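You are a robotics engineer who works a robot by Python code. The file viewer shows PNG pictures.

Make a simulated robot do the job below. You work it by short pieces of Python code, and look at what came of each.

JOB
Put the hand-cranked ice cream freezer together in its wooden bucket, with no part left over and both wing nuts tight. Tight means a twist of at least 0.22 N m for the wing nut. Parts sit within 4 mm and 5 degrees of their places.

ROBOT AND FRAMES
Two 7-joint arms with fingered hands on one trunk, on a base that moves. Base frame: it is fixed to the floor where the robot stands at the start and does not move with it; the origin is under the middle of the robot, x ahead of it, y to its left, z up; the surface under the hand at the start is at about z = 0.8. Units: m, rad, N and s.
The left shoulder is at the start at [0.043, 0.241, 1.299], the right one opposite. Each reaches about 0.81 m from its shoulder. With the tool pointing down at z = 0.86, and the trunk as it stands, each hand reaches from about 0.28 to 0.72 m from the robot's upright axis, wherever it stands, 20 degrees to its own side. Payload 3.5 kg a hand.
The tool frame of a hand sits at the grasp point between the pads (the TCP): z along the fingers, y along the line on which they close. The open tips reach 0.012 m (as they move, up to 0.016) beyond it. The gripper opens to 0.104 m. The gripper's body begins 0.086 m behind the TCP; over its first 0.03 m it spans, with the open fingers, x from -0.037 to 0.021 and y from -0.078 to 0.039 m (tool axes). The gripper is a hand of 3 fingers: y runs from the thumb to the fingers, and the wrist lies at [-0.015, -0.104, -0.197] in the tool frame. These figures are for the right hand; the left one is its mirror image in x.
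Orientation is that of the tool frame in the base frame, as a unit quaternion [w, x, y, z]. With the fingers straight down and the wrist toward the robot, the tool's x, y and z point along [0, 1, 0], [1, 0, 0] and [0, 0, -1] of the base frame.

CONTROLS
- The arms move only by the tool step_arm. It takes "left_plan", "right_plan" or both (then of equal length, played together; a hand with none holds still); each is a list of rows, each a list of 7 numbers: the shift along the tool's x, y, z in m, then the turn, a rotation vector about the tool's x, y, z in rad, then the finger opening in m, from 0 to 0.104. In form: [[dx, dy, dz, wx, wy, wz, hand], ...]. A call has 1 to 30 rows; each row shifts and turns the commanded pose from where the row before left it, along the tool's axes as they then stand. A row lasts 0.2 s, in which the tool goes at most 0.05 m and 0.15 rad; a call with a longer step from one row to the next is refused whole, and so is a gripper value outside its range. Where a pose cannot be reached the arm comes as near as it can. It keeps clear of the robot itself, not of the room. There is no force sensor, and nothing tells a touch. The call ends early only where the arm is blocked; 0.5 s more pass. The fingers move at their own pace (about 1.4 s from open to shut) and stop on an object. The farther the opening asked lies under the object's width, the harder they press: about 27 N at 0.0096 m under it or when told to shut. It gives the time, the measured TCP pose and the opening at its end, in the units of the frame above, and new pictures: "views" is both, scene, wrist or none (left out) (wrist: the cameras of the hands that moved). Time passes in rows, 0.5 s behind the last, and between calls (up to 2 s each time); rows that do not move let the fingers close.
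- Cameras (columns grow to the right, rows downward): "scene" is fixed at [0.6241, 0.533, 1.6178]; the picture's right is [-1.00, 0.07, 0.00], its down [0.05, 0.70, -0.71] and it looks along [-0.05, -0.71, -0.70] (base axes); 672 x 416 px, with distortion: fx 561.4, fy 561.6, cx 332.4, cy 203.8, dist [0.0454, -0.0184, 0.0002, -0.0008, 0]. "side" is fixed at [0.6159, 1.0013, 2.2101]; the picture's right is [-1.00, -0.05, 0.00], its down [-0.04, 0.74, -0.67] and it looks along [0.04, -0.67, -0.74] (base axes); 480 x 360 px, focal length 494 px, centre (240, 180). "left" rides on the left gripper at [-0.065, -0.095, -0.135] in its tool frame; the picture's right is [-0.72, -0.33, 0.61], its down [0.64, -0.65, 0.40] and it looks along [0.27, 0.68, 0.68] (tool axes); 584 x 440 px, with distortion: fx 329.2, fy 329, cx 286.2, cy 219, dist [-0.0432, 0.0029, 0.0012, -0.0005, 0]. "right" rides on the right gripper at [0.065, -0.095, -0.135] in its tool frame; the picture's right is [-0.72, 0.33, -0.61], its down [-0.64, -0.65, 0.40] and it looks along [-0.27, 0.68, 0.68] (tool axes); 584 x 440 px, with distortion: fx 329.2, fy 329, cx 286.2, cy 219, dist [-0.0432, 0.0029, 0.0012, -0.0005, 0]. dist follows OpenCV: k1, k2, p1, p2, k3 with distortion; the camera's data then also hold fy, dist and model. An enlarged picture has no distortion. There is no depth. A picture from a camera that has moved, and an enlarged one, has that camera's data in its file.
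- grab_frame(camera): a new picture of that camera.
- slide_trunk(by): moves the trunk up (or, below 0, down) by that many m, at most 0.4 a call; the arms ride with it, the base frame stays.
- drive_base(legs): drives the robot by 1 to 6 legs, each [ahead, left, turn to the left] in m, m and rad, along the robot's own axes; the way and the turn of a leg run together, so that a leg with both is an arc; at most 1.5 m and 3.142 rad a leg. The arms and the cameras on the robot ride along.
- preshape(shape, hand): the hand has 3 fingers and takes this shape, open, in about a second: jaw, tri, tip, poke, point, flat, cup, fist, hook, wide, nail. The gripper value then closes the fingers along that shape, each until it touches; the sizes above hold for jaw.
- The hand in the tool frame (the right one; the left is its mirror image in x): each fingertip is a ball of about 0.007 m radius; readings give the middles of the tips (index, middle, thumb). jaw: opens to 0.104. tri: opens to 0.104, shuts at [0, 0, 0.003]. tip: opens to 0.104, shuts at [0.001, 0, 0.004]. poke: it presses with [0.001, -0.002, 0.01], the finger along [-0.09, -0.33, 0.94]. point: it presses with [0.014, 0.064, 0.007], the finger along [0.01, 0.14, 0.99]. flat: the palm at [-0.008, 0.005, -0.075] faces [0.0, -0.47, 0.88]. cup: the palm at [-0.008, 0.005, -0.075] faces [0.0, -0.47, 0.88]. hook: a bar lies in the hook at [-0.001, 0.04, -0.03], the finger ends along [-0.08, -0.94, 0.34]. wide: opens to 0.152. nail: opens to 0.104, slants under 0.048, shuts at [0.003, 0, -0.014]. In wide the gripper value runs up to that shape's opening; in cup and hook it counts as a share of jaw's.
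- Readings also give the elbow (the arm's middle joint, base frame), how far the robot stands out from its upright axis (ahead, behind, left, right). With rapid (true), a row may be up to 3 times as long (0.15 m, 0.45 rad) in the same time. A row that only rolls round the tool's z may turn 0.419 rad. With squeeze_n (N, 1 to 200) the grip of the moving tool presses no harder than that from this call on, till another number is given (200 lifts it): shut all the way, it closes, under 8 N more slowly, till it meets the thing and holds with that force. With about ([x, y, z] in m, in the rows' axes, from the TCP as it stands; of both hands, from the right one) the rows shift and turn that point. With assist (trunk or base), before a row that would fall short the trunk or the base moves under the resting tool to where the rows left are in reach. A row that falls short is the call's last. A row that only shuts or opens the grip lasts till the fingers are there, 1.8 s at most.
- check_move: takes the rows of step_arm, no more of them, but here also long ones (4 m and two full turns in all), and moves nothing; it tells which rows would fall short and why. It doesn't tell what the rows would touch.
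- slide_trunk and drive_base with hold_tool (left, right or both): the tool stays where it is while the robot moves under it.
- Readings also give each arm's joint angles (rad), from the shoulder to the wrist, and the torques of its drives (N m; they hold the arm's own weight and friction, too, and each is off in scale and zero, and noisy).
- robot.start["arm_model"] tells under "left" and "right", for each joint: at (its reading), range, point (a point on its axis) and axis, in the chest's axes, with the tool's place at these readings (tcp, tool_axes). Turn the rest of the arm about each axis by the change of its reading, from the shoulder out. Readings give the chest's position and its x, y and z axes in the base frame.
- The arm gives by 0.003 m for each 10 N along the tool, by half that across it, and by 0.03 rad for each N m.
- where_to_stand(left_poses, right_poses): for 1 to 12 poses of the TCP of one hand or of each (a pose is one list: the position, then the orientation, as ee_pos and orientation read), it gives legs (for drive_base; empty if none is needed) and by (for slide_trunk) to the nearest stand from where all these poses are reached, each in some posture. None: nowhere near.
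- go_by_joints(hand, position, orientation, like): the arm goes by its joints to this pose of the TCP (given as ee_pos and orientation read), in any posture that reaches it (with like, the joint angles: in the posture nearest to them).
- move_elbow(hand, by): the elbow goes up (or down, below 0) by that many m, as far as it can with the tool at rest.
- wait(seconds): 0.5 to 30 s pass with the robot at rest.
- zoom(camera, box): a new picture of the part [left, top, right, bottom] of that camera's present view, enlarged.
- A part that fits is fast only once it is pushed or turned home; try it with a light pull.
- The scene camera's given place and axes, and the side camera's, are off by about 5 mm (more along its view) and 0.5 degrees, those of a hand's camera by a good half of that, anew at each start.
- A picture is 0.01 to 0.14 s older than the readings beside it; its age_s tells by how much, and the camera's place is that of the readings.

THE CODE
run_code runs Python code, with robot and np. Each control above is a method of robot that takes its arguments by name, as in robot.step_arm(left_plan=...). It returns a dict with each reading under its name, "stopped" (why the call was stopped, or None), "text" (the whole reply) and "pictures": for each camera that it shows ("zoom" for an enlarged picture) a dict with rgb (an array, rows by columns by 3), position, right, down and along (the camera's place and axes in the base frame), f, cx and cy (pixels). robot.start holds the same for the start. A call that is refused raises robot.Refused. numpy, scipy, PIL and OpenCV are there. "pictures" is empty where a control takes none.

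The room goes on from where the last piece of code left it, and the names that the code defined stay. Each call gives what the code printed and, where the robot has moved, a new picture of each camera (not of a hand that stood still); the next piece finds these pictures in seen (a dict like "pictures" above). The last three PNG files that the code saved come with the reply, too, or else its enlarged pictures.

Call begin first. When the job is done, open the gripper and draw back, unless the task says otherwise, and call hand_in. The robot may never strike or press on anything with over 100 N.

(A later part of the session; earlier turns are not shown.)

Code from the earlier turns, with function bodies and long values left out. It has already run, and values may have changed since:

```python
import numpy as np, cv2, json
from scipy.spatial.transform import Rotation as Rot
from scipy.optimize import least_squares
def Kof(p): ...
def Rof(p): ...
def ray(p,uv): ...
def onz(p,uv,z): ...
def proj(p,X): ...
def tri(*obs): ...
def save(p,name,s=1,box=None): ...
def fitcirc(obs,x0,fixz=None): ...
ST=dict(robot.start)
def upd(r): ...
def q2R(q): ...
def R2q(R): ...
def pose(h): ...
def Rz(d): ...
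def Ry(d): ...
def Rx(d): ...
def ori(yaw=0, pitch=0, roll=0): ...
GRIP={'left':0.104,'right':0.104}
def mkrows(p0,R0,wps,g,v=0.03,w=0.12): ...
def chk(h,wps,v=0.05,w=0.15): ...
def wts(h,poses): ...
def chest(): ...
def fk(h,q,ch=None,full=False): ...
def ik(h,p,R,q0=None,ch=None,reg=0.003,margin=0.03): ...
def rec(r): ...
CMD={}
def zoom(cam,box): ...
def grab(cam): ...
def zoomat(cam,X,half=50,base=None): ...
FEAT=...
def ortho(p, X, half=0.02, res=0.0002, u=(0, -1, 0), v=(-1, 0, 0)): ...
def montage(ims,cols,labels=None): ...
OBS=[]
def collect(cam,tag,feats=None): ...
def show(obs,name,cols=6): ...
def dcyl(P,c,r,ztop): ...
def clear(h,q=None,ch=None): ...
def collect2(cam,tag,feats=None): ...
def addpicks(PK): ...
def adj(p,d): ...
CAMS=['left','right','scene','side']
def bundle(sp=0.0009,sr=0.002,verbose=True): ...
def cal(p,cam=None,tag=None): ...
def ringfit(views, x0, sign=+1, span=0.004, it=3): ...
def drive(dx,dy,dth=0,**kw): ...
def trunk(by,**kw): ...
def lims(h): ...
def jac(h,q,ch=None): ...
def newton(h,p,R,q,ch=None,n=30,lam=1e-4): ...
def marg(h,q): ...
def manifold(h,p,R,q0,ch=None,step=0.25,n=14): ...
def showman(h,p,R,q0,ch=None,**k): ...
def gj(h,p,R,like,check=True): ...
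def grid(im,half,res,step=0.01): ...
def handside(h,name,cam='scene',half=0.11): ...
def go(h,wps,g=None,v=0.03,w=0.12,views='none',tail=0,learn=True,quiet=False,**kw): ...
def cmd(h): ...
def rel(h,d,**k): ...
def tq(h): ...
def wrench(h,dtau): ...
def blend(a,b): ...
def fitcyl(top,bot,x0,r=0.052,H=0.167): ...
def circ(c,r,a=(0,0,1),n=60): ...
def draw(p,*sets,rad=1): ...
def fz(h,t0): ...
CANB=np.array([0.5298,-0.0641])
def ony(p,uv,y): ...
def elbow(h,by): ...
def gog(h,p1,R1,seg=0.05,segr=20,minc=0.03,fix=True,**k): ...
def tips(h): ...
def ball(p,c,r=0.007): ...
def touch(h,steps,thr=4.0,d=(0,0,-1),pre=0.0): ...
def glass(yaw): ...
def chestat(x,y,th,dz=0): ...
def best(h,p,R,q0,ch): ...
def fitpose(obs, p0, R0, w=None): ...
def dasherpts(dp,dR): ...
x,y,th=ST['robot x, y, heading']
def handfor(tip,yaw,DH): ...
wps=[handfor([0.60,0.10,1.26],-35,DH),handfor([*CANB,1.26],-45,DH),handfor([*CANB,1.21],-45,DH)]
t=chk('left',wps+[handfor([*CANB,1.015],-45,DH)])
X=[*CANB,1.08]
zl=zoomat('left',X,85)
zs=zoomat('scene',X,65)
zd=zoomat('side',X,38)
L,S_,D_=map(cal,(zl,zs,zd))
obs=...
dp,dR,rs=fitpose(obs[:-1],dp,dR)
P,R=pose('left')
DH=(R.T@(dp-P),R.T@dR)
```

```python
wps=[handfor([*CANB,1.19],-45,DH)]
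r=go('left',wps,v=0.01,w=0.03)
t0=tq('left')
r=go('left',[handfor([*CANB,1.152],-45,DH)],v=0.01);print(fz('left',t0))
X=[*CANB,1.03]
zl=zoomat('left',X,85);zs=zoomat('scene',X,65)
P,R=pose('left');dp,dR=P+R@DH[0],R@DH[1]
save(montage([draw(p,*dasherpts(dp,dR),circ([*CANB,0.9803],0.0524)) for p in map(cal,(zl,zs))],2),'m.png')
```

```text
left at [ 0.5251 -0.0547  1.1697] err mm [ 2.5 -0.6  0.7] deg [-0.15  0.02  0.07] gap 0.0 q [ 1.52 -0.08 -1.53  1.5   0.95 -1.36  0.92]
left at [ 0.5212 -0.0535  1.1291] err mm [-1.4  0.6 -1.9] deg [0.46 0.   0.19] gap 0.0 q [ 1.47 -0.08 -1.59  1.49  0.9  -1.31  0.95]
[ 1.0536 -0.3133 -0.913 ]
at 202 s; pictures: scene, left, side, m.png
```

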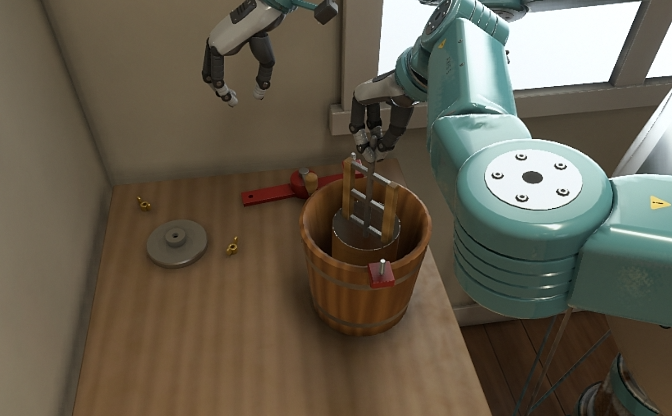

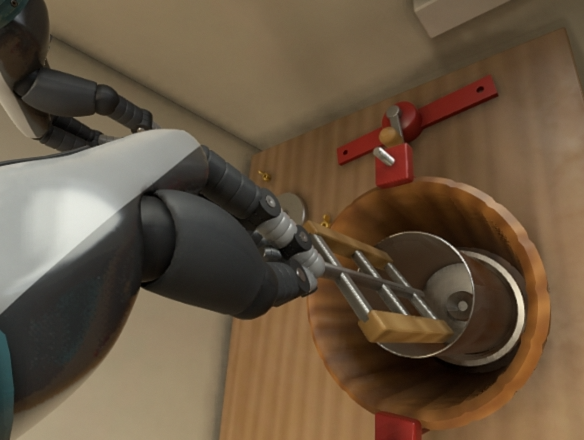

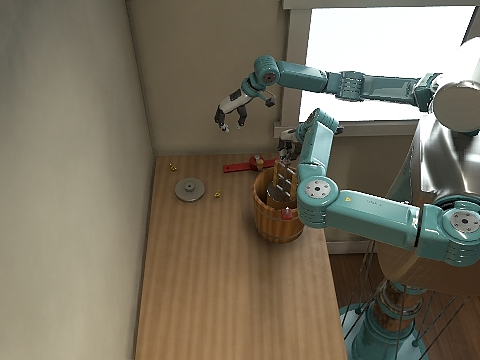

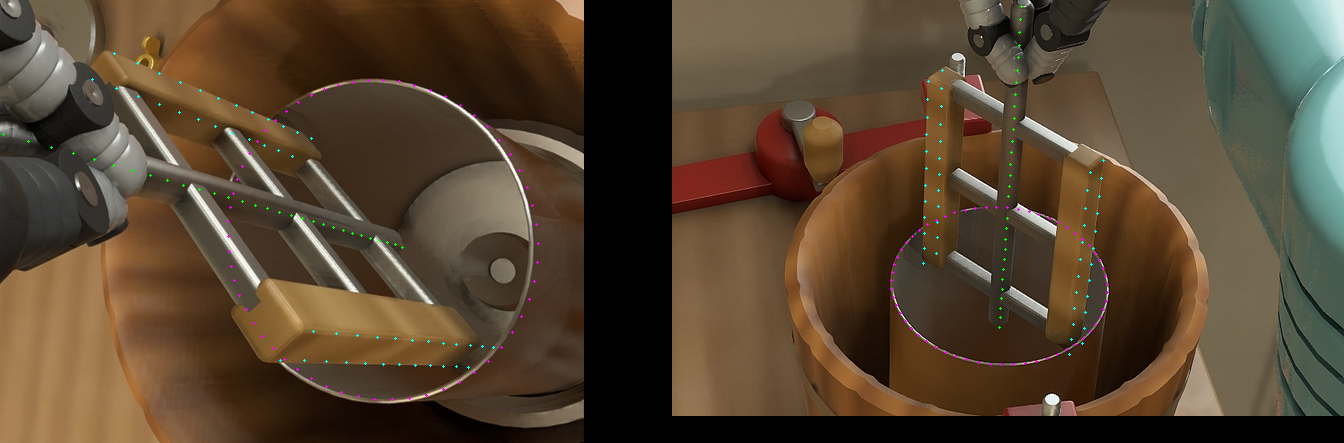

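```python
r=go('left',[handfor([*CANB,1.09],-45,DH)],v=0.015);print(fz('left',t0))
r=go('left',[handfor([*CANB,1.040],-45,DH)],v=0.012);print(fz('left',t0),clear('left'))
touch('left',[0.005,0.004,0.004,0.004,0.003,0.003,0.003,0.002],3.0)
X=[*CANB,0.97]
zl=zoomat('left',X,110);zs=zoomat('scene',X,55)
P,R=pose('left');dp,dR=P+R@DH[0],R@DH[1];print('tip',dp)
save(montage([draw(p,*dasherpts(dp,dR),circ([*CANB,0.9803],0.0524)) for p in map(cal,(zl,zs))],2),'m.png')
```

```text
left at [ 0.5238 -0.0538  1.0687] err mm [ 1.2  0.3 -0.3] deg [0.46 0.   0.19] gap 0.0 q [ 1.33 -0.09 -1.64  1.43  0.76 -1.24  0.95]
[2.002  2.0376 0.7934]
left at [ 0.5236 -0.0532  1.019 ] err mm [ 1.   0.9 -0. ] deg [-0.09  0.18 -0.07] gap 0.0 q [ 1.2  -0.1  -1.64  1.35  0.64 -1.18  0.92]
[ 4.0126  0.7328 -0.7759] {'bucket': (0.077, 'hand'), 'wallR': (0.357, 'hand'), 'wallB': (0.436, 'elbow'), 'table': (0.275, 'hand')}
[ 0.5228 -0.0539  1.014 ] [ 0.5234 -0.0528  1.0134] [-0.7  2.1  1.8] 0.0
[ 0.5228 -0.0539  1.01  ] [ 0.5224 -0.0526  1.0101] [-0.8  2.7  1.9] 0.0
[ 0.5228 -0.0539  1.006 ] [ 0.5231 -0.0525  1.0049] [-0.5  1.7  1.5] 0.0
[ 0.5228 -0.0539  1.002 ] [ 0.5219 -0.0528  1.0015] [ 1.  -1.3 -1. ] 0.0
[ 0.5228 -0.0539  0.999 ] [ 0.5223 -0.053   0.9992] [-0.5  3.3  2.3] 0.0
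[ 0.5228 -0.0539  0.996 ] [ 0.5213 -0.0525  0.9961] [-0.6  3.4  6.5] 0.0
tip [ 0.5285 -0.0625  1.0171]
at 208 s; pictures: scene, left, side, m.png
```

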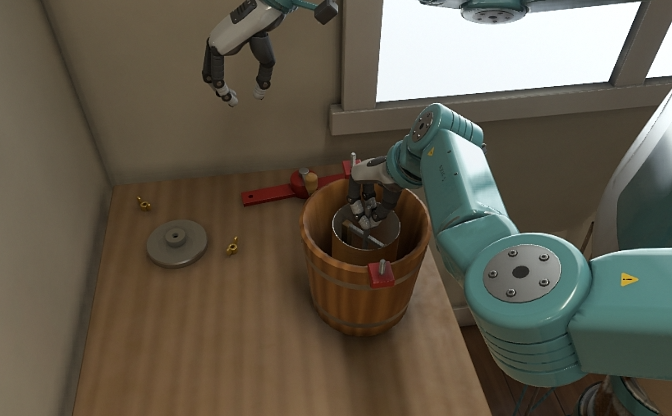

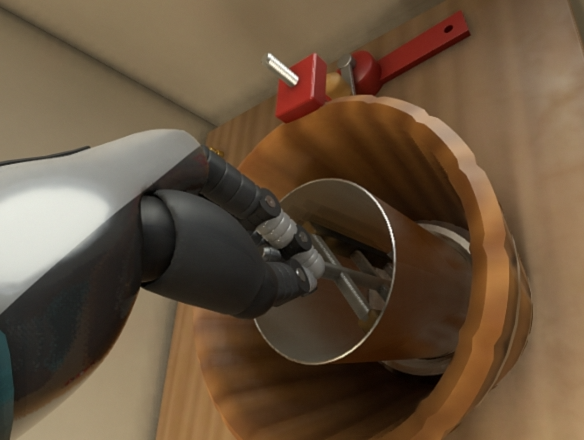

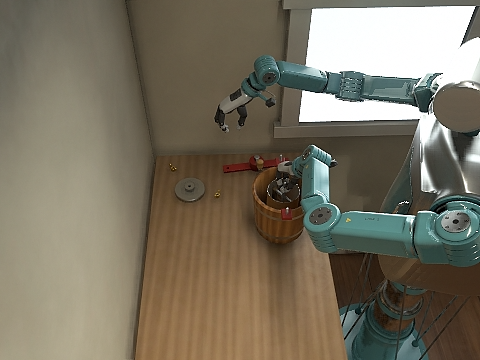

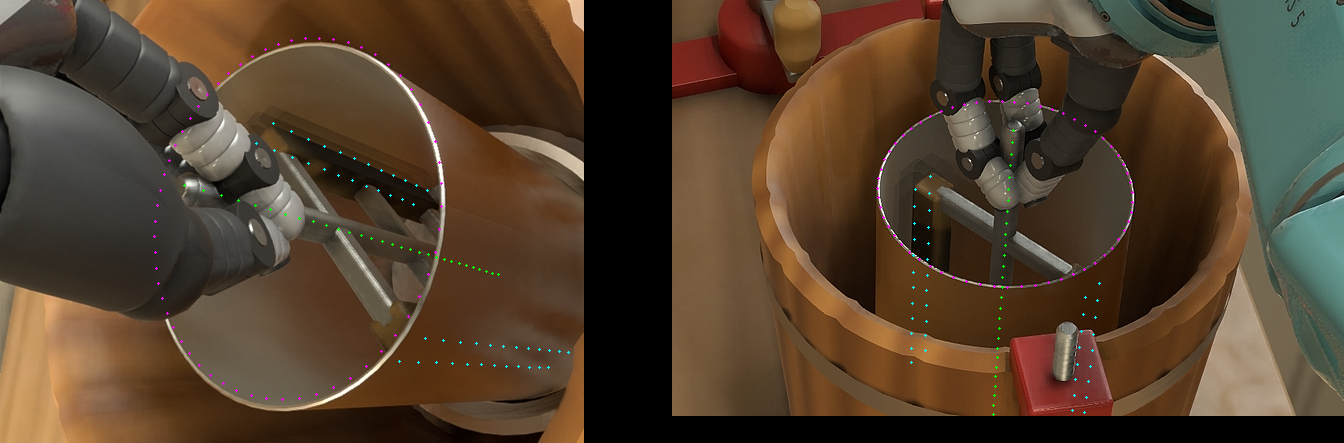

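```python
s0=zoomat('scene',[*CANB,0.97],55)
r=rel('left',[0,0,0.004],v=0.004,learn=False)
r=rec(robot.preshape(shape='tip',hand='left'));GRIP['left']=0.104;print(ST['left_fingertips'],pose('left')[0],tips('left'))
zl=zoomat('left',X,110);zs=zoomat('scene',X,55)
save(montage([draw(p,circ([*CANB,0.9803],0.0524),[[*CANB,z] for z in np.linspace(0.9,1.017,20)]) for p in map(cal,(zl,zs))],2),'m.png')
```

```text
left at [ 0.5222 -0.0505  1.0003] err mm [-0.6  3.4  0.3] deg [-0.07  0.14 -0.05] gap 0.0 q [ 1.14 -0.1  -1.63  1.31  0.59 -1.16  0.9 ]
[[-0.0023, 0.0551, 0.0039], [0.0104, -0.0038, -0.0458], [0.0003, -0.0528, 0.0042]] [ 0.5222 -0.0533  0.9988] [[ 0.5574 -0.0952  0.991 ]
 [ 0.5249 -0.0499  1.0457]
 [ 0.4875 -0.0133  0.9981]]
at 210 s; pictures: scene, left, side, m.png
```

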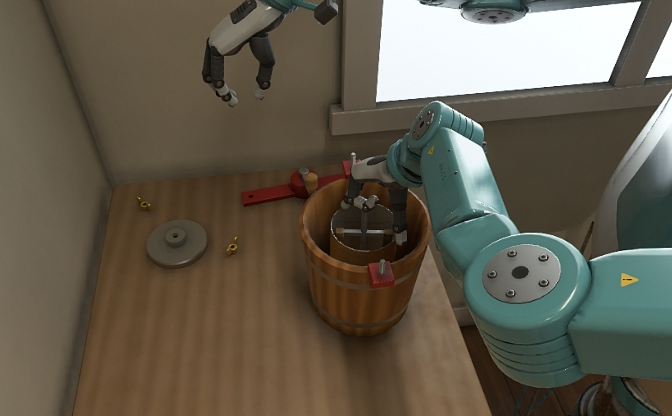

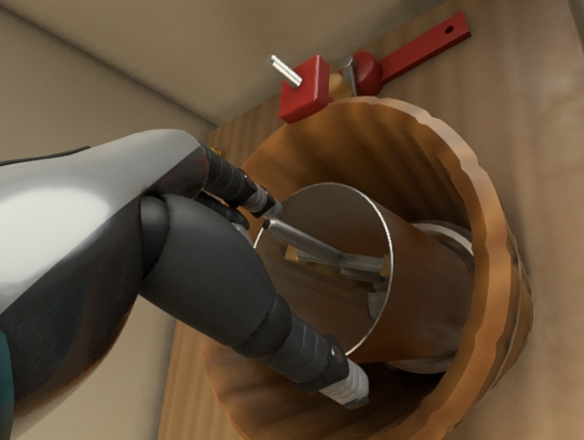

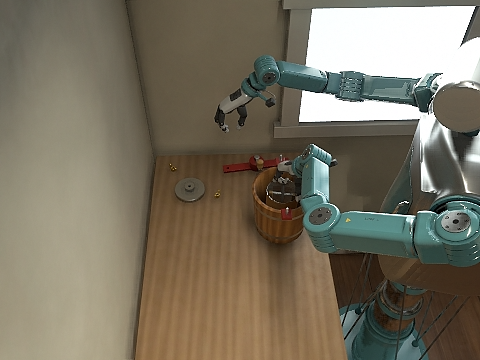

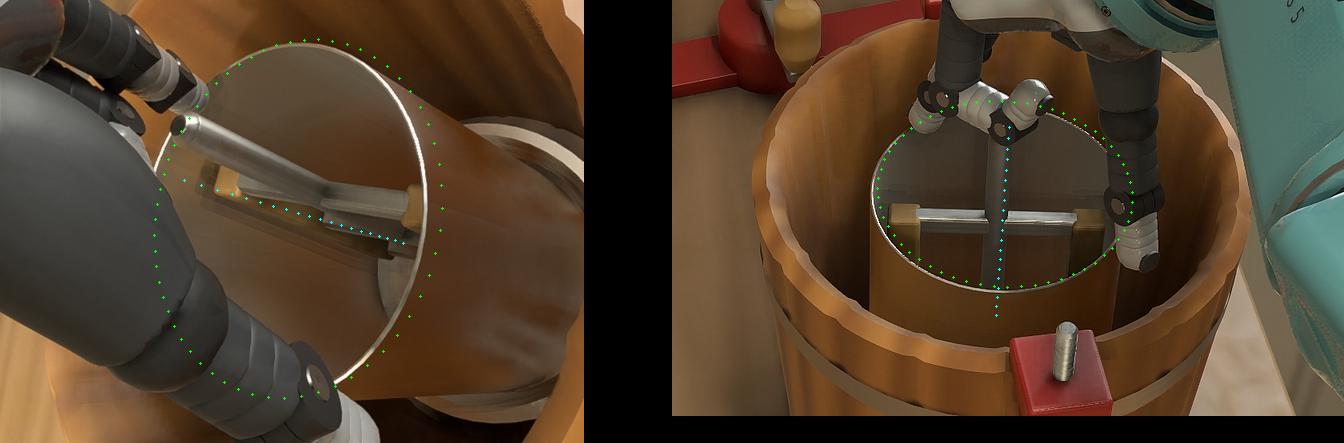

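```python
r=rel('left',[0,0,0.07],v=0.015,learn=False)
CMD['left']=None
r=go('left',[([0.555,-0.03,1.10],ori(-25,-15))],v=0.025);print(clear('left'))
zl=zoomat('left',[*CANB,0.92],110);zs=zoomat('scene',X,55);zd=zoomat('side',X,34)
cr=ringfit([cal(zl),cal(zs),cal(zd)],[0.532,-0.062,0.9803,0.0524],span=0.004);print(cr)
save(montage([p['rgb'] for p in (zl,zs,zd)],2),'m.png')
```

```text
left at [ 0.5236 -0.0549  1.0697] err mm [ 0.8 -1.  -0.3] deg [0.04 0.17 0.1 ] gap 0.0993 q [ 1.24 -0.09 -1.53  1.43  0.68 -1.3   0.87]
left at [ 0.553  -0.0282  1.0991] err mm [-2.   1.8 -0.9] deg [-0.07  0.01 -0.53] gap 0.0993 q [ 1.36 -0.09 -1.48  1.25  0.97 -1.42  1.09]
{'bucket': (0.139, 'hand'), 'wallR': (0.369, 'cam'), 'wallB': (0.39, 'hand'), 'table': (0.356, 'hand')}
(array([ 0.5324, -0.0633,  0.9789,  0.0526]), [65, 70, 50], np.float64(0.00027740622808079124))
at 213 s; pictures: scene, left, side, m.png
```

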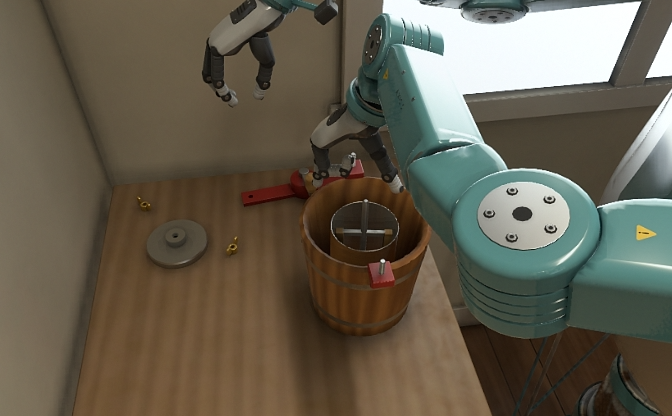

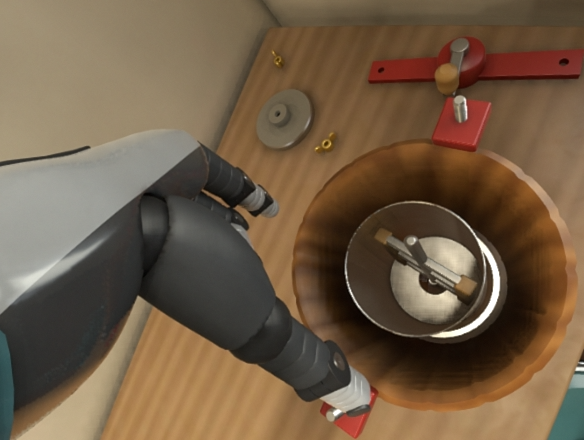

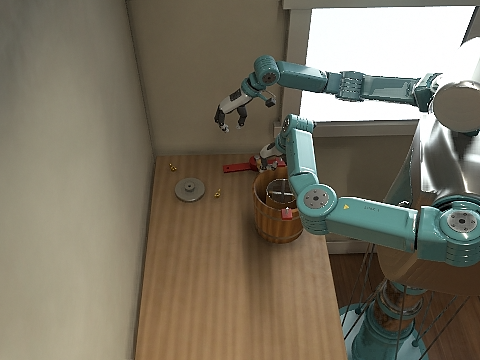

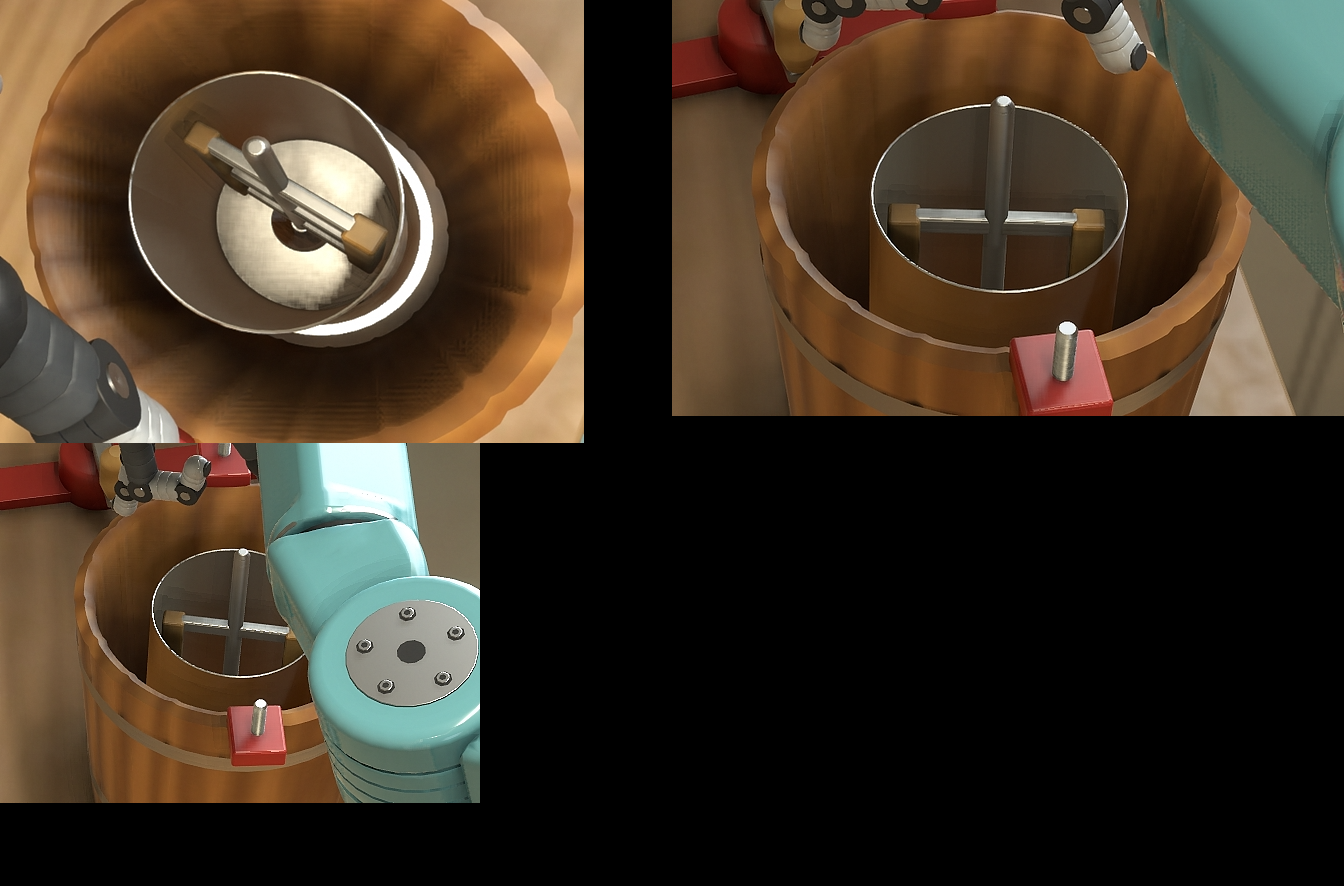

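```python
CANB=np.array([0.5322,-0.0628])
DTIP,rs=tri((cal(zl),(255,147)),(cal(zs),(1003-672,101)),(cal(zd),(243,552-443)));print('tip',DTIP,rs)
FEAT['holeN']=[0.511,-0.358,0.8108];FEAT['tip']=list(DTIP)
o=collect2('left','L6')+collect('scene','S2',['tip','studL'])+collect('side','D2',['tip','studL'])
show(o,'m.png',7)
zc1=cal(zoomat('left',[0.62,-0.336,0.82],70))
save(grid(ortho(zc1,[0.623,-0.336,0.8108],0.15,0.0004),0.15,0.0004),'v.png')
```

```text
tip [ 0.5314 -0.0791  1.0172] [0.0018 0.0008 0.001 ]
at 213 s; pictures: m.png, v.png
```

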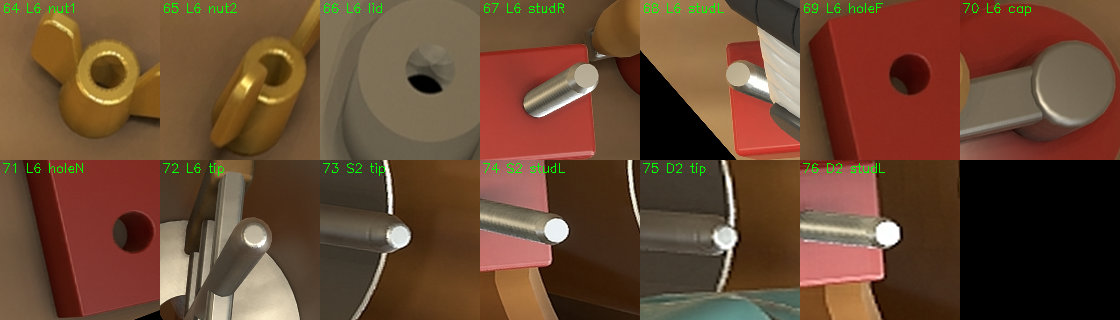

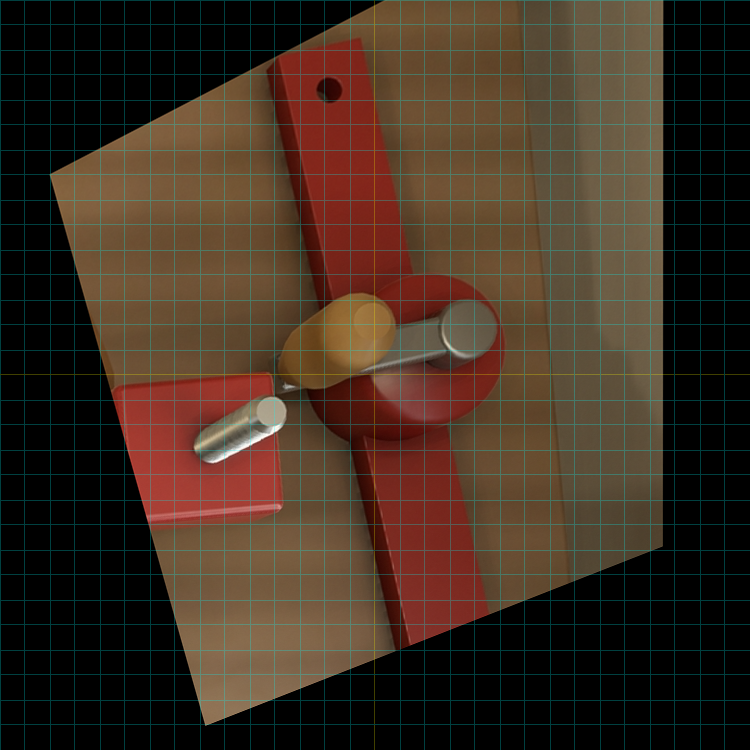

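```python
addpicks({64:(107,70),65:(112,70),66:(110,70),67:(106,76),68:(98,74),69:(110,75),70:(112,71),71:(133,72),72:(95,76),73:(80,77),74:(76,71),75:(86,77),76:(88,74)})
r=rec(robot.preshape(shape='tri',hand='left'))
FT=[];ims=[]
for h in('left','right'):
    for g in(0.05,0.026):
        r=go(h,[],g=g,tail=3,learn=False,quiet=True);P,R=pose(h);b=grab(h)
        z=zoomat(h,P,75,b);z['ft']=np.array(ST[h+'_fingertips']);FT.append(z);print(h,g,ST[h+'_fingertips'])
        ims.append(draw(cal(z),np.vstack([ball(cal(z),c) for c in tips(h)])))
save(montage(ims,2),'m.png',1.5)
```

```text
left 0.05 [[-0.0094, 0.0318, 0.0038], [0.009, 0.0321, 0.0041], [0.0003, -0.0332, 0.0033]]
left 0.026 [[-0.0091, 0.0203, 0.004], [0.0081, 0.02, 0.0043], [0.0001, -0.0219, 0.0038]]
right 0.05 [[0.0084, 0.0323, 0.0033], [-0.0089, 0.0314, 0.0042], [0.0002, -0.0335, 0.0032]]
right 0.026 [[0.0077, 0.0195, 0.0035], [-0.0087, 0.0201, 0.0039], [0.0002, -0.0212, 0.0035]]
at 220 s; pictures: scene, left, side, m.png
```

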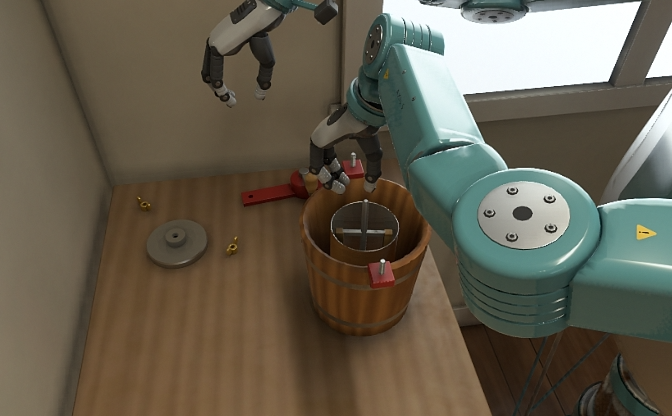

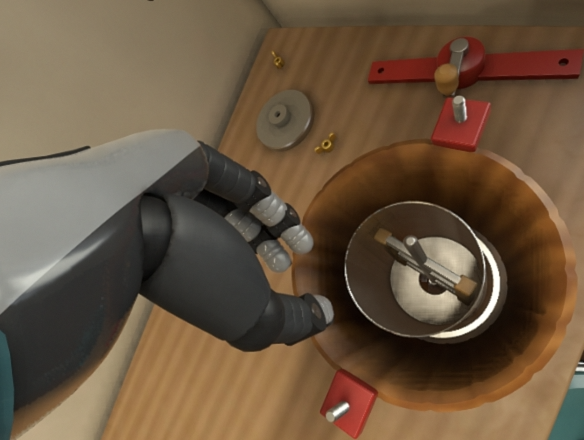

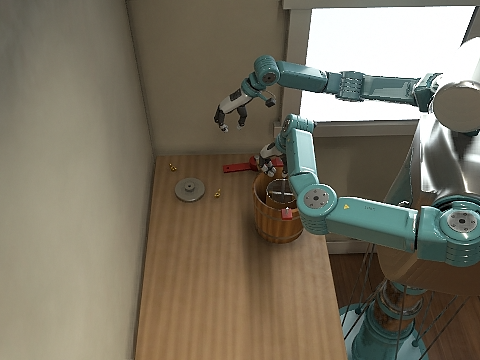

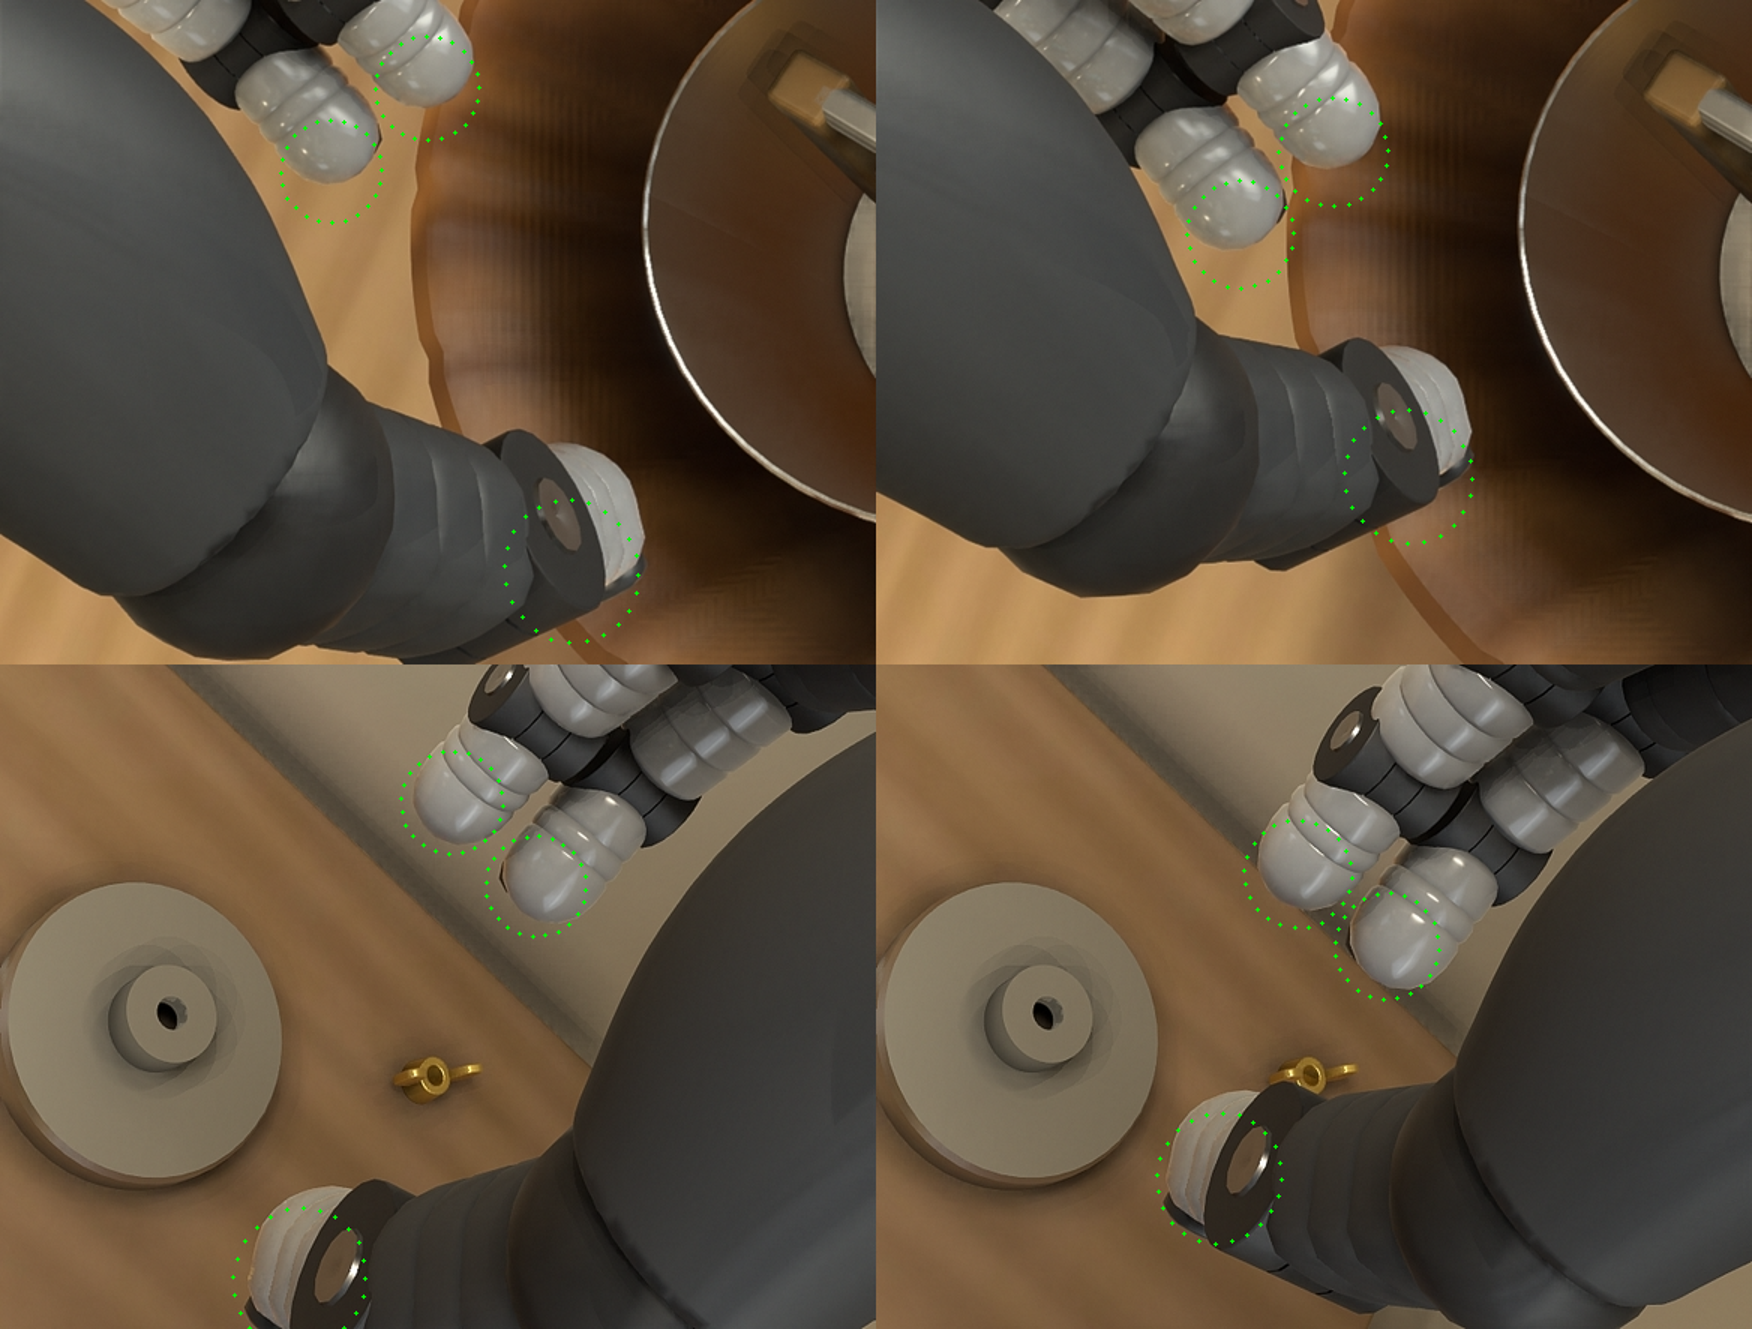

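```python
def camrel(p):
    P,R=p['tcp'];return R.T@(np.array(p['position'])-P),R.T@Rof(p)
seen_t=set();ref={}
for o in OBS+[dict(tag='FT%d'%i,cam=z['cam'],p=z) for i,z in enumerate(FT)]:
    if o['cam'] in('left','right') and o['tag'] not in seen_t:
        seen_t.add(o['tag']);t,Rr=camrel(o['p']);ref.setdefault(o['cam'],Rr)
        print(o['tag'],o['cam'],(t*1000).round(1),(Rot.from_matrix(ref[o['cam']].T@Rr).as_rotvec()*1000).round(1))
print(pose('left'),cmd('left'));print(fk('left',ST['left_joint angles']))
```

```text
R1 right [  65.   -94.1 -135.1] [0. 0. 0.]
L2 left [ -67.2  -94.7 -136.1] [0. 0. 0.]
L3 left [ -64.2  -92.6 -136. ] [ 1.7  2.6 -1.6]
L4 left [ -63.7  -95.3 -134.8] [-1.3  5.5 -1.9]
L5 left [ -65.3  -94.9 -133.9] [-0.1  3.  -1.8]
R2 right [  64.6  -94.2 -134.2] [-2.3 -2.6 -3. ]
R3 right [  64.5  -94.  -133.5] [-0.6 -4.  -3.9]
R4 right [  62.6  -94.4 -134.3] [ 3.5 -2.8 -4.7]
R5 right [  65.3  -94.6 -133.1] [ 0.9  2.2 -3.6]
R6 right [  64.5  -95.3 -135.2] [ 0.3 -3.7 -3.3]
L6 left [ -66.6  -91.7 -136. ] [ 0.8  1.9 -2.4]
FT0 left [ -66.5  -92.  -135.7] [ 2.7  0.9 -0.3]
FT1 left [ -66.5  -92.  -135.7] [ 2.7  0.9 -0.2]
FT2 right [  64.7  -94.7 -135.5] [ 1.5 -3.  -1.5]
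FT3 right [  64.7  -94.7 -135.5] [ 1.5 -3.  -1.5]
(array([ 0.5528, -0.0285,  1.099 ]), array([[ 0.43  ,  0.872 , -0.2339],
       [ 0.9028, -0.4156,  0.1104],
       [-0.0009, -0.2587, -0.966 ]])) (array([ 0.554 , -0.0291,  1.0996]), array([[ 0.4268,  0.8735, -0.2341],
       [ 0.9044, -0.4124,  0.1099],
       [-0.0005, -0.2586, -0.966 ]]))
(array([ 0.5538, -0.029 ,  1.0992]), array([[ 0.4313,  0.8717, -0.2326],
       [ 0.9022, -0.4165,  0.1118],
       [ 0.0005, -0.2581, -0.9661]]))
at 220 s; pictures: none, as the robot has not moved
```

```python
MOUNT={}
for h,sg in(('left',-1),('right',1)):
    seen_t={}
    for o in OBS:
        if o['cam']==h: seen_t[o['tag']]=camrel(o['p'])[1]
    MOUNT[h]=(np.array([0.065*sg,-0.095,-0.135]),Rot.from_matrix(list(seen_t.values())).mean().as_matrix())
def fusepose(p,q=None,ch=None):
    h=p['hand'];mt,mR=MOUNT[h];Rc=Rof(p)@mR.T;Pc=np.array(p['position'])-Rc@mt
    Ps=[p['tcp'][0],Pc];Rs=[p['tcp'][1],Rc];w=[1,1]
    q=q if q is not None else p.get('q');ch=ch or p.get('ch')
    if q is not None:
        a,b=fk(h,q,ch);Ps.append(a);Rs.append(b);w.append(0.7)
    return np.average(Ps,0,w),Rot.from_matrix(Rs).mean(weights=w).as_matrix()
def mounted(p,T):
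    mt,mR=MOUNT[p['hand']];q=dict(p);q['position']=T[0]+T[1]@mt;q['right'],q['down'],q['along']=(T[1]@mR).T;q['T']=T;return q
for o in OBS:
    if o['cam'] in MOUNT and 'raw' not in o:
        o['raw']=o['p'];o['p']=mounted(o['p'],fusepose(o['p'],o.get('q'),o.get('ch')))
FTP=[[(426,60),(331,136),(581,506)],[(456,119),(359,201),(535,406)],[(461,132.5),(550,210.5),(313,585.5)],[(432,196.5),(522,276.5),(350,486.5)]]
FTO=[]
for z,pk in zip(FT,FTP):
    mt,mR=MOUNT[z['hand']]
    for X,uv in zip(z['ft'],pk):
        u=(np.array(uv)+0.5)/1.5-0.5;FTO.append((CAMS.index(z['hand']),mR.T@(X-mt),np.array([(u[0]-z['cx'])/z['f'],(u[1]-z['cy'])/z['f']])))
def bundle(sp=0.0007,sr=0.0016,verbose=True):
    ob=[o for o in OBS if 'uv' in o];cnt={}
    for o in ob: cnt[o['feat']]=cnt.get(o['feat'],0)+1
    ob=[o for o in ob if cnt[o['feat']]>1];fs=sorted({o['feat'] for o in ob});tags=sorted({o['tag'] for o in ob if o['cam'] in('left','right')})
    nf=len(fs);x0=np.r_[np.ravel([FEAT[f] for f in fs]),np.zeros(24+6*len(tags))]
    pre=[(fs.index(o['feat']),CAMS.index(o['cam']),tags.index(o['tag']) if o['tag'] in tags else -1,Rof(o['p']),np.array(o['p']['position']),np.array([(o['uv'][0]-o['p']['cx'])/o['p']['f'],(o['uv'][1]-o['p']['cy'])/o['p']['f']])) for o in ob]
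    def ap(c,d):
        c=c-d[:3];return c-np.cross(d[3:],c)+0.5*np.cross(d[3:],np.cross(d[3:],c))
    def res(x):
        F=x[:3*nf].reshape(-1,3);D=x[3*nf:3*nf+24].reshape(4,6);T=x[3*nf+24:].reshape(-1,6);r=[]
        for fi,ci,ti,R,pos,n in pre:
            c=ap(R.T@(F[fi]-pos),D[ci]+(T[ti] if ti>=0 else 0));r.extend((c[:2]-n*c[2])/0.0002)
        for ci,c,n in FTO:
            c=ap(c,D[ci]);r.extend((c[:2]-n*c[2])/0.0013)
        pr=np.array([[.003]*3+[.005]*3]*2+[[.005,.005,.008]+[.009]*3]*2)
        return np.r_[r,(D/pr).ravel(),(T/np.array([sp]*3+[sr]*3)).ravel()]
    s=least_squares(res,x0,x_scale=0.001);x=s.x
    sd=np.sqrt(np.diag(np.linalg.inv(s.jac.T@s.jac)))
    F={f:x[3*i:3*i+3] for i,f in enumerate(fs)};D={c:x[3*nf+6*i:3*nf+6*i+6] for i,c in enumerate(CAMS)};T={t:x[3*nf+24+6*i:3*nf+30+6*i] for i,t in enumerate(tags)}
    if verbose:
        print('rms',np.sqrt(np.mean(s.fun[:2*len(ob)]**2))*0.2,'mm; max',np.abs(s.fun[:2*len(ob)]).max()*0.2,'tips',(s.fun[2*len(ob):2*len(ob)+2*len(FTO)]*1.3).round(1))
        for i,f in enumerate(fs): print(f,F[f],sd[3*i:3*i+3]*1000)
        for i,c in enumerate(CAMS): print(c,D[c]*1000,sd[3*nf+6*i:3*nf+6*i+6]*1000)
        for t in tags: print(t,(T[t]*1000).round(1))
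    return F,D,T
F,DC,TV=bundle();FEAT.update({k:list(v) for k,v in F.items()})
def tagp(p,cam):
    p['cam']=cam
    if cam in MOUNT: p['hand']=cam;p['tcp']=pose(cam);p['q']=list(ST[cam+'_joint angles']);p['ch']=chest()
    return p
def zoom(cam,box): return tagp(robot.zoom(camera=cam,box=[int(round(b)) for b in box])['pictures']['zoom'],cam)
def grab(cam): return tagp(rec(robot.grab_frame(camera=cam))['pictures'][cam],cam)
def cal(p,cam=None,T=None):
    cam=cam or p.get('cam') or p.get('hand')
    if cam in MOUNT: p=mounted(p,T or fusepose(p))
    return adj(p,DC[cam])
def intool(p): return cal(p,T=(np.zeros(3),np.eye(3)))
```

```text
rms 0.11009500402585051 mm; max 0.4126844611190145 tips [-0.1 -1.2 -0.2 -0.2 -1.5  1.2 -0.2 -0.8  0.5 -0.8 -0.7  2.4 -0.1 -0.5 -0.9  0.3 -0.2  1.7 -0.2  0.5 -0.4 -0.6  0.4  1.7]
cap [ 0.6237 -0.335   0.8575] [0.8621 1.0919 1.7513]
holeF [ 0.7346 -0.314   0.8098] [0.9197 0.8925 1.6154]
lid [ 0.8688 -0.1953  0.8304] [0.9841 0.7815 1.4643]
nut1 [ 0.7634 -0.1765  0.8119] [0.8803 0.7192 1.4048]
nut2 [ 0.9479 -0.301   0.8124] [1.1712 1.0146 1.6847]
studL [0.521  0.0524 1.03  ] [0.6833 0.5794 0.9535]
studR [ 0.5407 -0.1758  1.0294] [0.6736 0.61   1.1957]
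tip [ 0.5299 -0.0761  1.0191] [0.6677 0.5729 1.0666]
left [-1.2644  3.7787  1.4951 -0.6093 -0.1484 -0.475 ] [0.5518 0.5656 1.0825 1.7762 1.6899 1.7494]
right [ 0.1451 -1.0014  0.7077  5.3381  2.4452  4.9335] [0.5969 0.6093 1.0796 1.8686 1.9571 1.7995]
scene [ 1.7047 -1.0289 -0.3126 -2.3348  0.9571 -6.6379] [1.5268 1.4062 2.0299 1.7409 1.7176 1.9351]
side [ 1.6434  3.1845 -7.5407  0.4519 -0.1581 -0.7464] [2.6411 2.511  3.4917 1.6547 1.6279 1.9252]
L2 [ 0.3  0.  -0.2 -0.8  0.5 -0.3]
L3 [ 0.1 -0.4  0.1  0.9  0.1 -0.3]
L4 [-0.2 -0.1 -0.1  0.1  0.6 -0.9]
L5 [-0.  -0.1  0.4  0.8  0.4  1. ]
L6 [ 0.4  0.7 -0.  -1.1 -1.1  0.2]
R1 [ 0.2  0.   0.2 -0.5  1.  -0.1]
R2 [-0.2 -0.5  0.2  1.2 -0.   0.9]
R3 [ 0.1  0.2  0.5 -0.3 -0.2 -0.1]
R4 [ 0.2 -0.5 -0.4  0.5  0.3  0.7]
R5 [-0.1 -0.1 -0.2  0.3 -0.5 -0.4]
R6 [ 0.3 -0.1 -0.1  0.2  0.1 -0.5]
at 220 s; pictures: none, as the robot has not moved
```

```python
DTIP=np.array(FEAT['tip']);LID=np.array(FEAT['lid'])
zl1=cal(zoomat('right',LID,50));zl2=cal(zoomat('scene',LID,35))
ims=[grid(ortho(p,[*LID[:2],z],0.075,0.0003),0.075,0.0003) for p in(zl1,zl2) for z in(0.8304,0.813,0.8015)]
save(montage(ims,3),'m.png')
r=go('left',[([0.56,0.05,1.16],ori(-20,-5)),([0.55,0.30,1.16],ori(-10,0))],v=0.04)
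```

```text
left at [0.5508 0.2994 1.1626] err mm [ 0.8 -0.6  2.6] deg [ 0.    0.   -0.07] gap 0.0262 q [ 1.36  1.08 -1.4   2.42  0.83 -1.48  1.35]
at 223 s; pictures: scene, left, side, m.png
```

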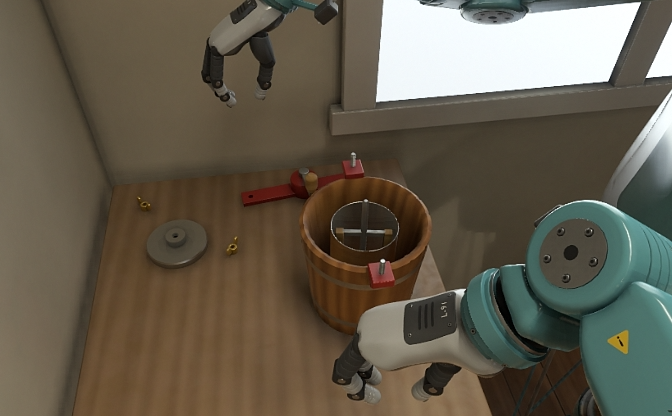

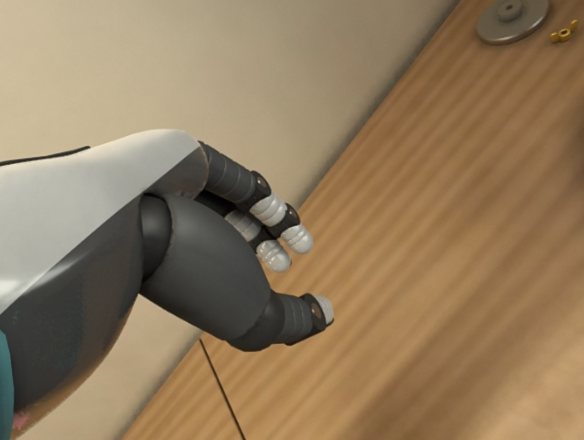

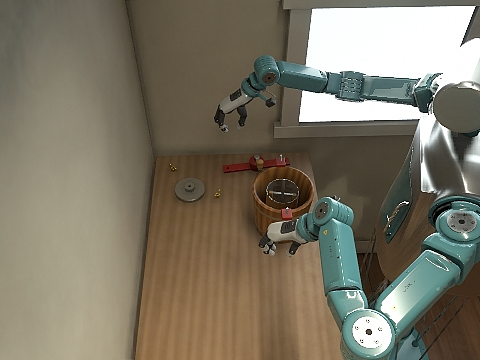

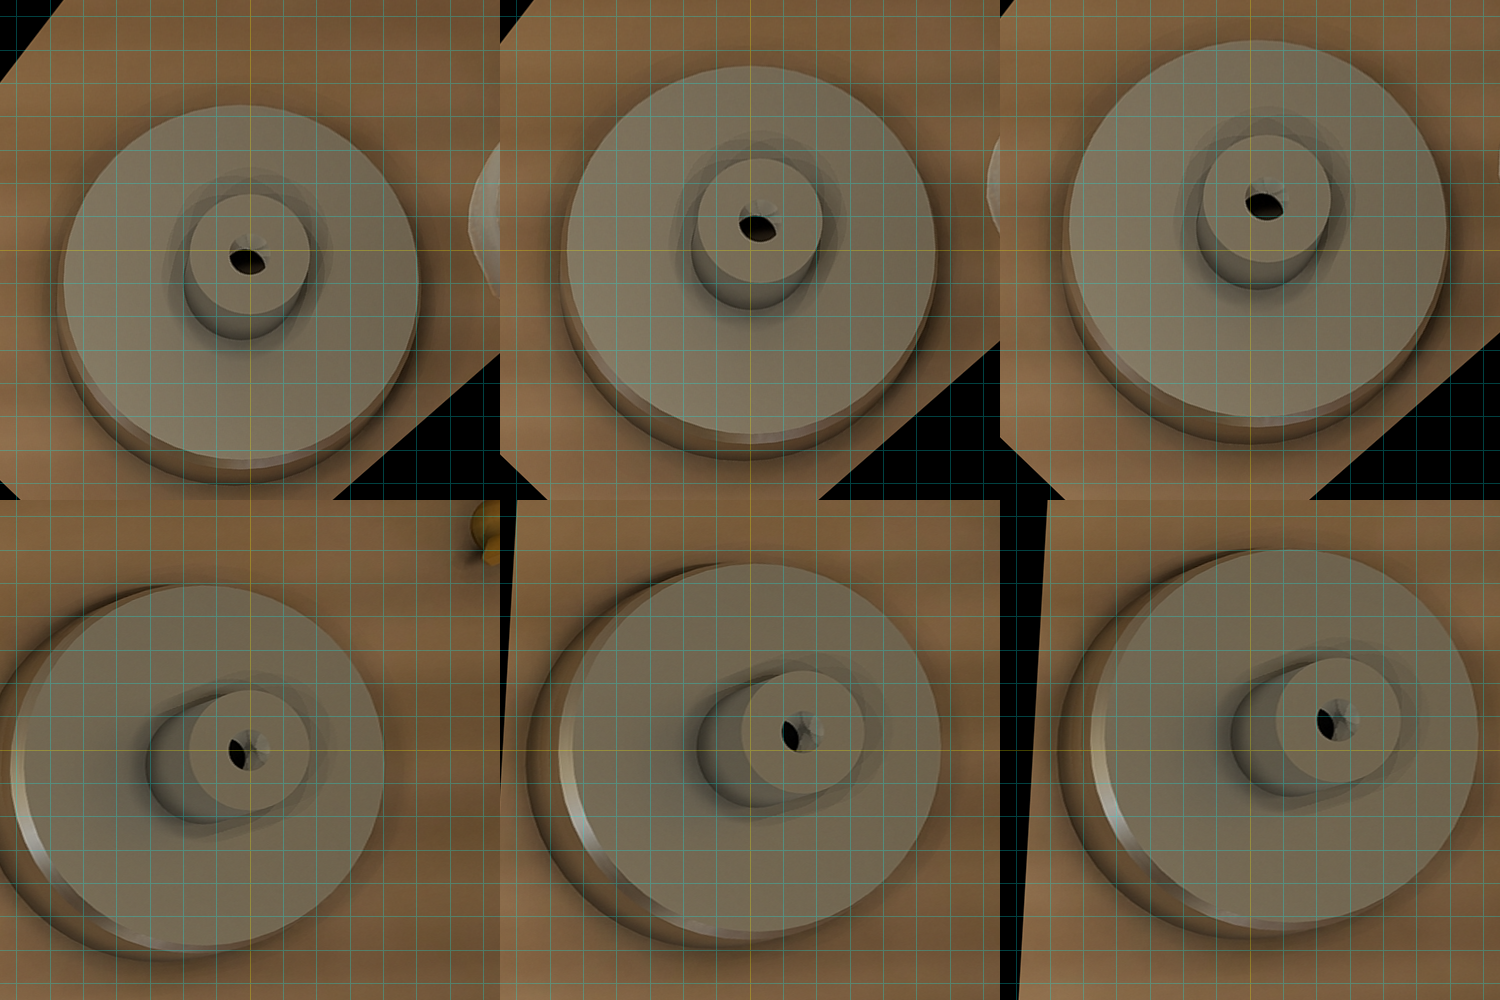

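```python
drive(0,0,45)
x,y,th=ST['robot x, y, heading']
drive(0.16-x,0.105-y)
trunk(-0.10)
r=go('right',[],g=0.056,tail=1,learn=False,quiet=True)
ok=gog('right',[0.86,0.0,1.0],ori(25),seg=0.08)
if ok: ok=gog('right',[*LID[:2],0.95],ori(15),seg=0.06)
print(chk('right',[([*LID[:2],0.826],ori(15))]))
```

```text
base [0.1206, 0.1599, 0.595] R [0.761, 0.3436, 1.1596] L [0.3276, 0.5611, 1.1623] {'bucket': (0.165, 'elbow'), 'wallR': (0.388, 'upper'), 'wallB': (0.169, 'hand'), 'table': (0.395, 'elbow')}
base [0.1583, 0.1082, 0.591] R [0.8018, 0.2875, 1.1594] L [0.3689, 0.5057, 1.163] {'bucket': (0.18, 'elbow'), 'wallR': (0.328, 'upper'), 'wallB': (0.134, 'hand'), 'table': (0.395, 'elbow')}
chest [0.1837, 0.1208, 1.2831] [0.8265, 0.5581, -0.0739] [-0.377, 0.377] R [0.8005, 0.2865, 1.0604] L [0.3687, 0.5073, 1.0628] [0.691, 0.24, 0.551, 0.42]
 elbow -> [0.5993, -0.1527, 1.1597] [ 0.9   0.86 -0.63  1.58  0.89 -1.26  0.33]
right at [0.8595 0.0019 1.0033] err mm [-0.5  1.9  3.3] deg [-0.16 -0.04  0.32] gap 0.0546 q [ 0.63  1.17 -0.51  1.61  0.97 -1.07  0.44]
{'bucket': (0.08, 'elbow'), 'wallR': (0.132, 'elbow'), 'wallB': (0.107, 'hand'), 'table': (0.257, 'hand')} elbow [0.5624, -0.2419, 1.184]
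right at [ 0.869  -0.196   0.9517] err mm [ 0.2 -0.7  1.7] deg [-0.    0.    0.11] gap 0.0546 q [ 0.14  1.56 -0.52  1.35  1.53 -0.49  0.19]
{'bucket': (0.144, 'cam'), 'wallR': (0.074, 'elbow'), 'wallB': (0.116, 'hand'), 'table': (0.206, 'hand')} elbow [0.5266, -0.3061, 1.2653]
every row is in reach
right fingertips at the last pose, as now bent (base frame): [[0.899, -0.179, 0.82], [0.904, -0.195, 0.82], [0.833, -0.204, 0.821]]
at 238 s; pictures: scene, right, left, side
```

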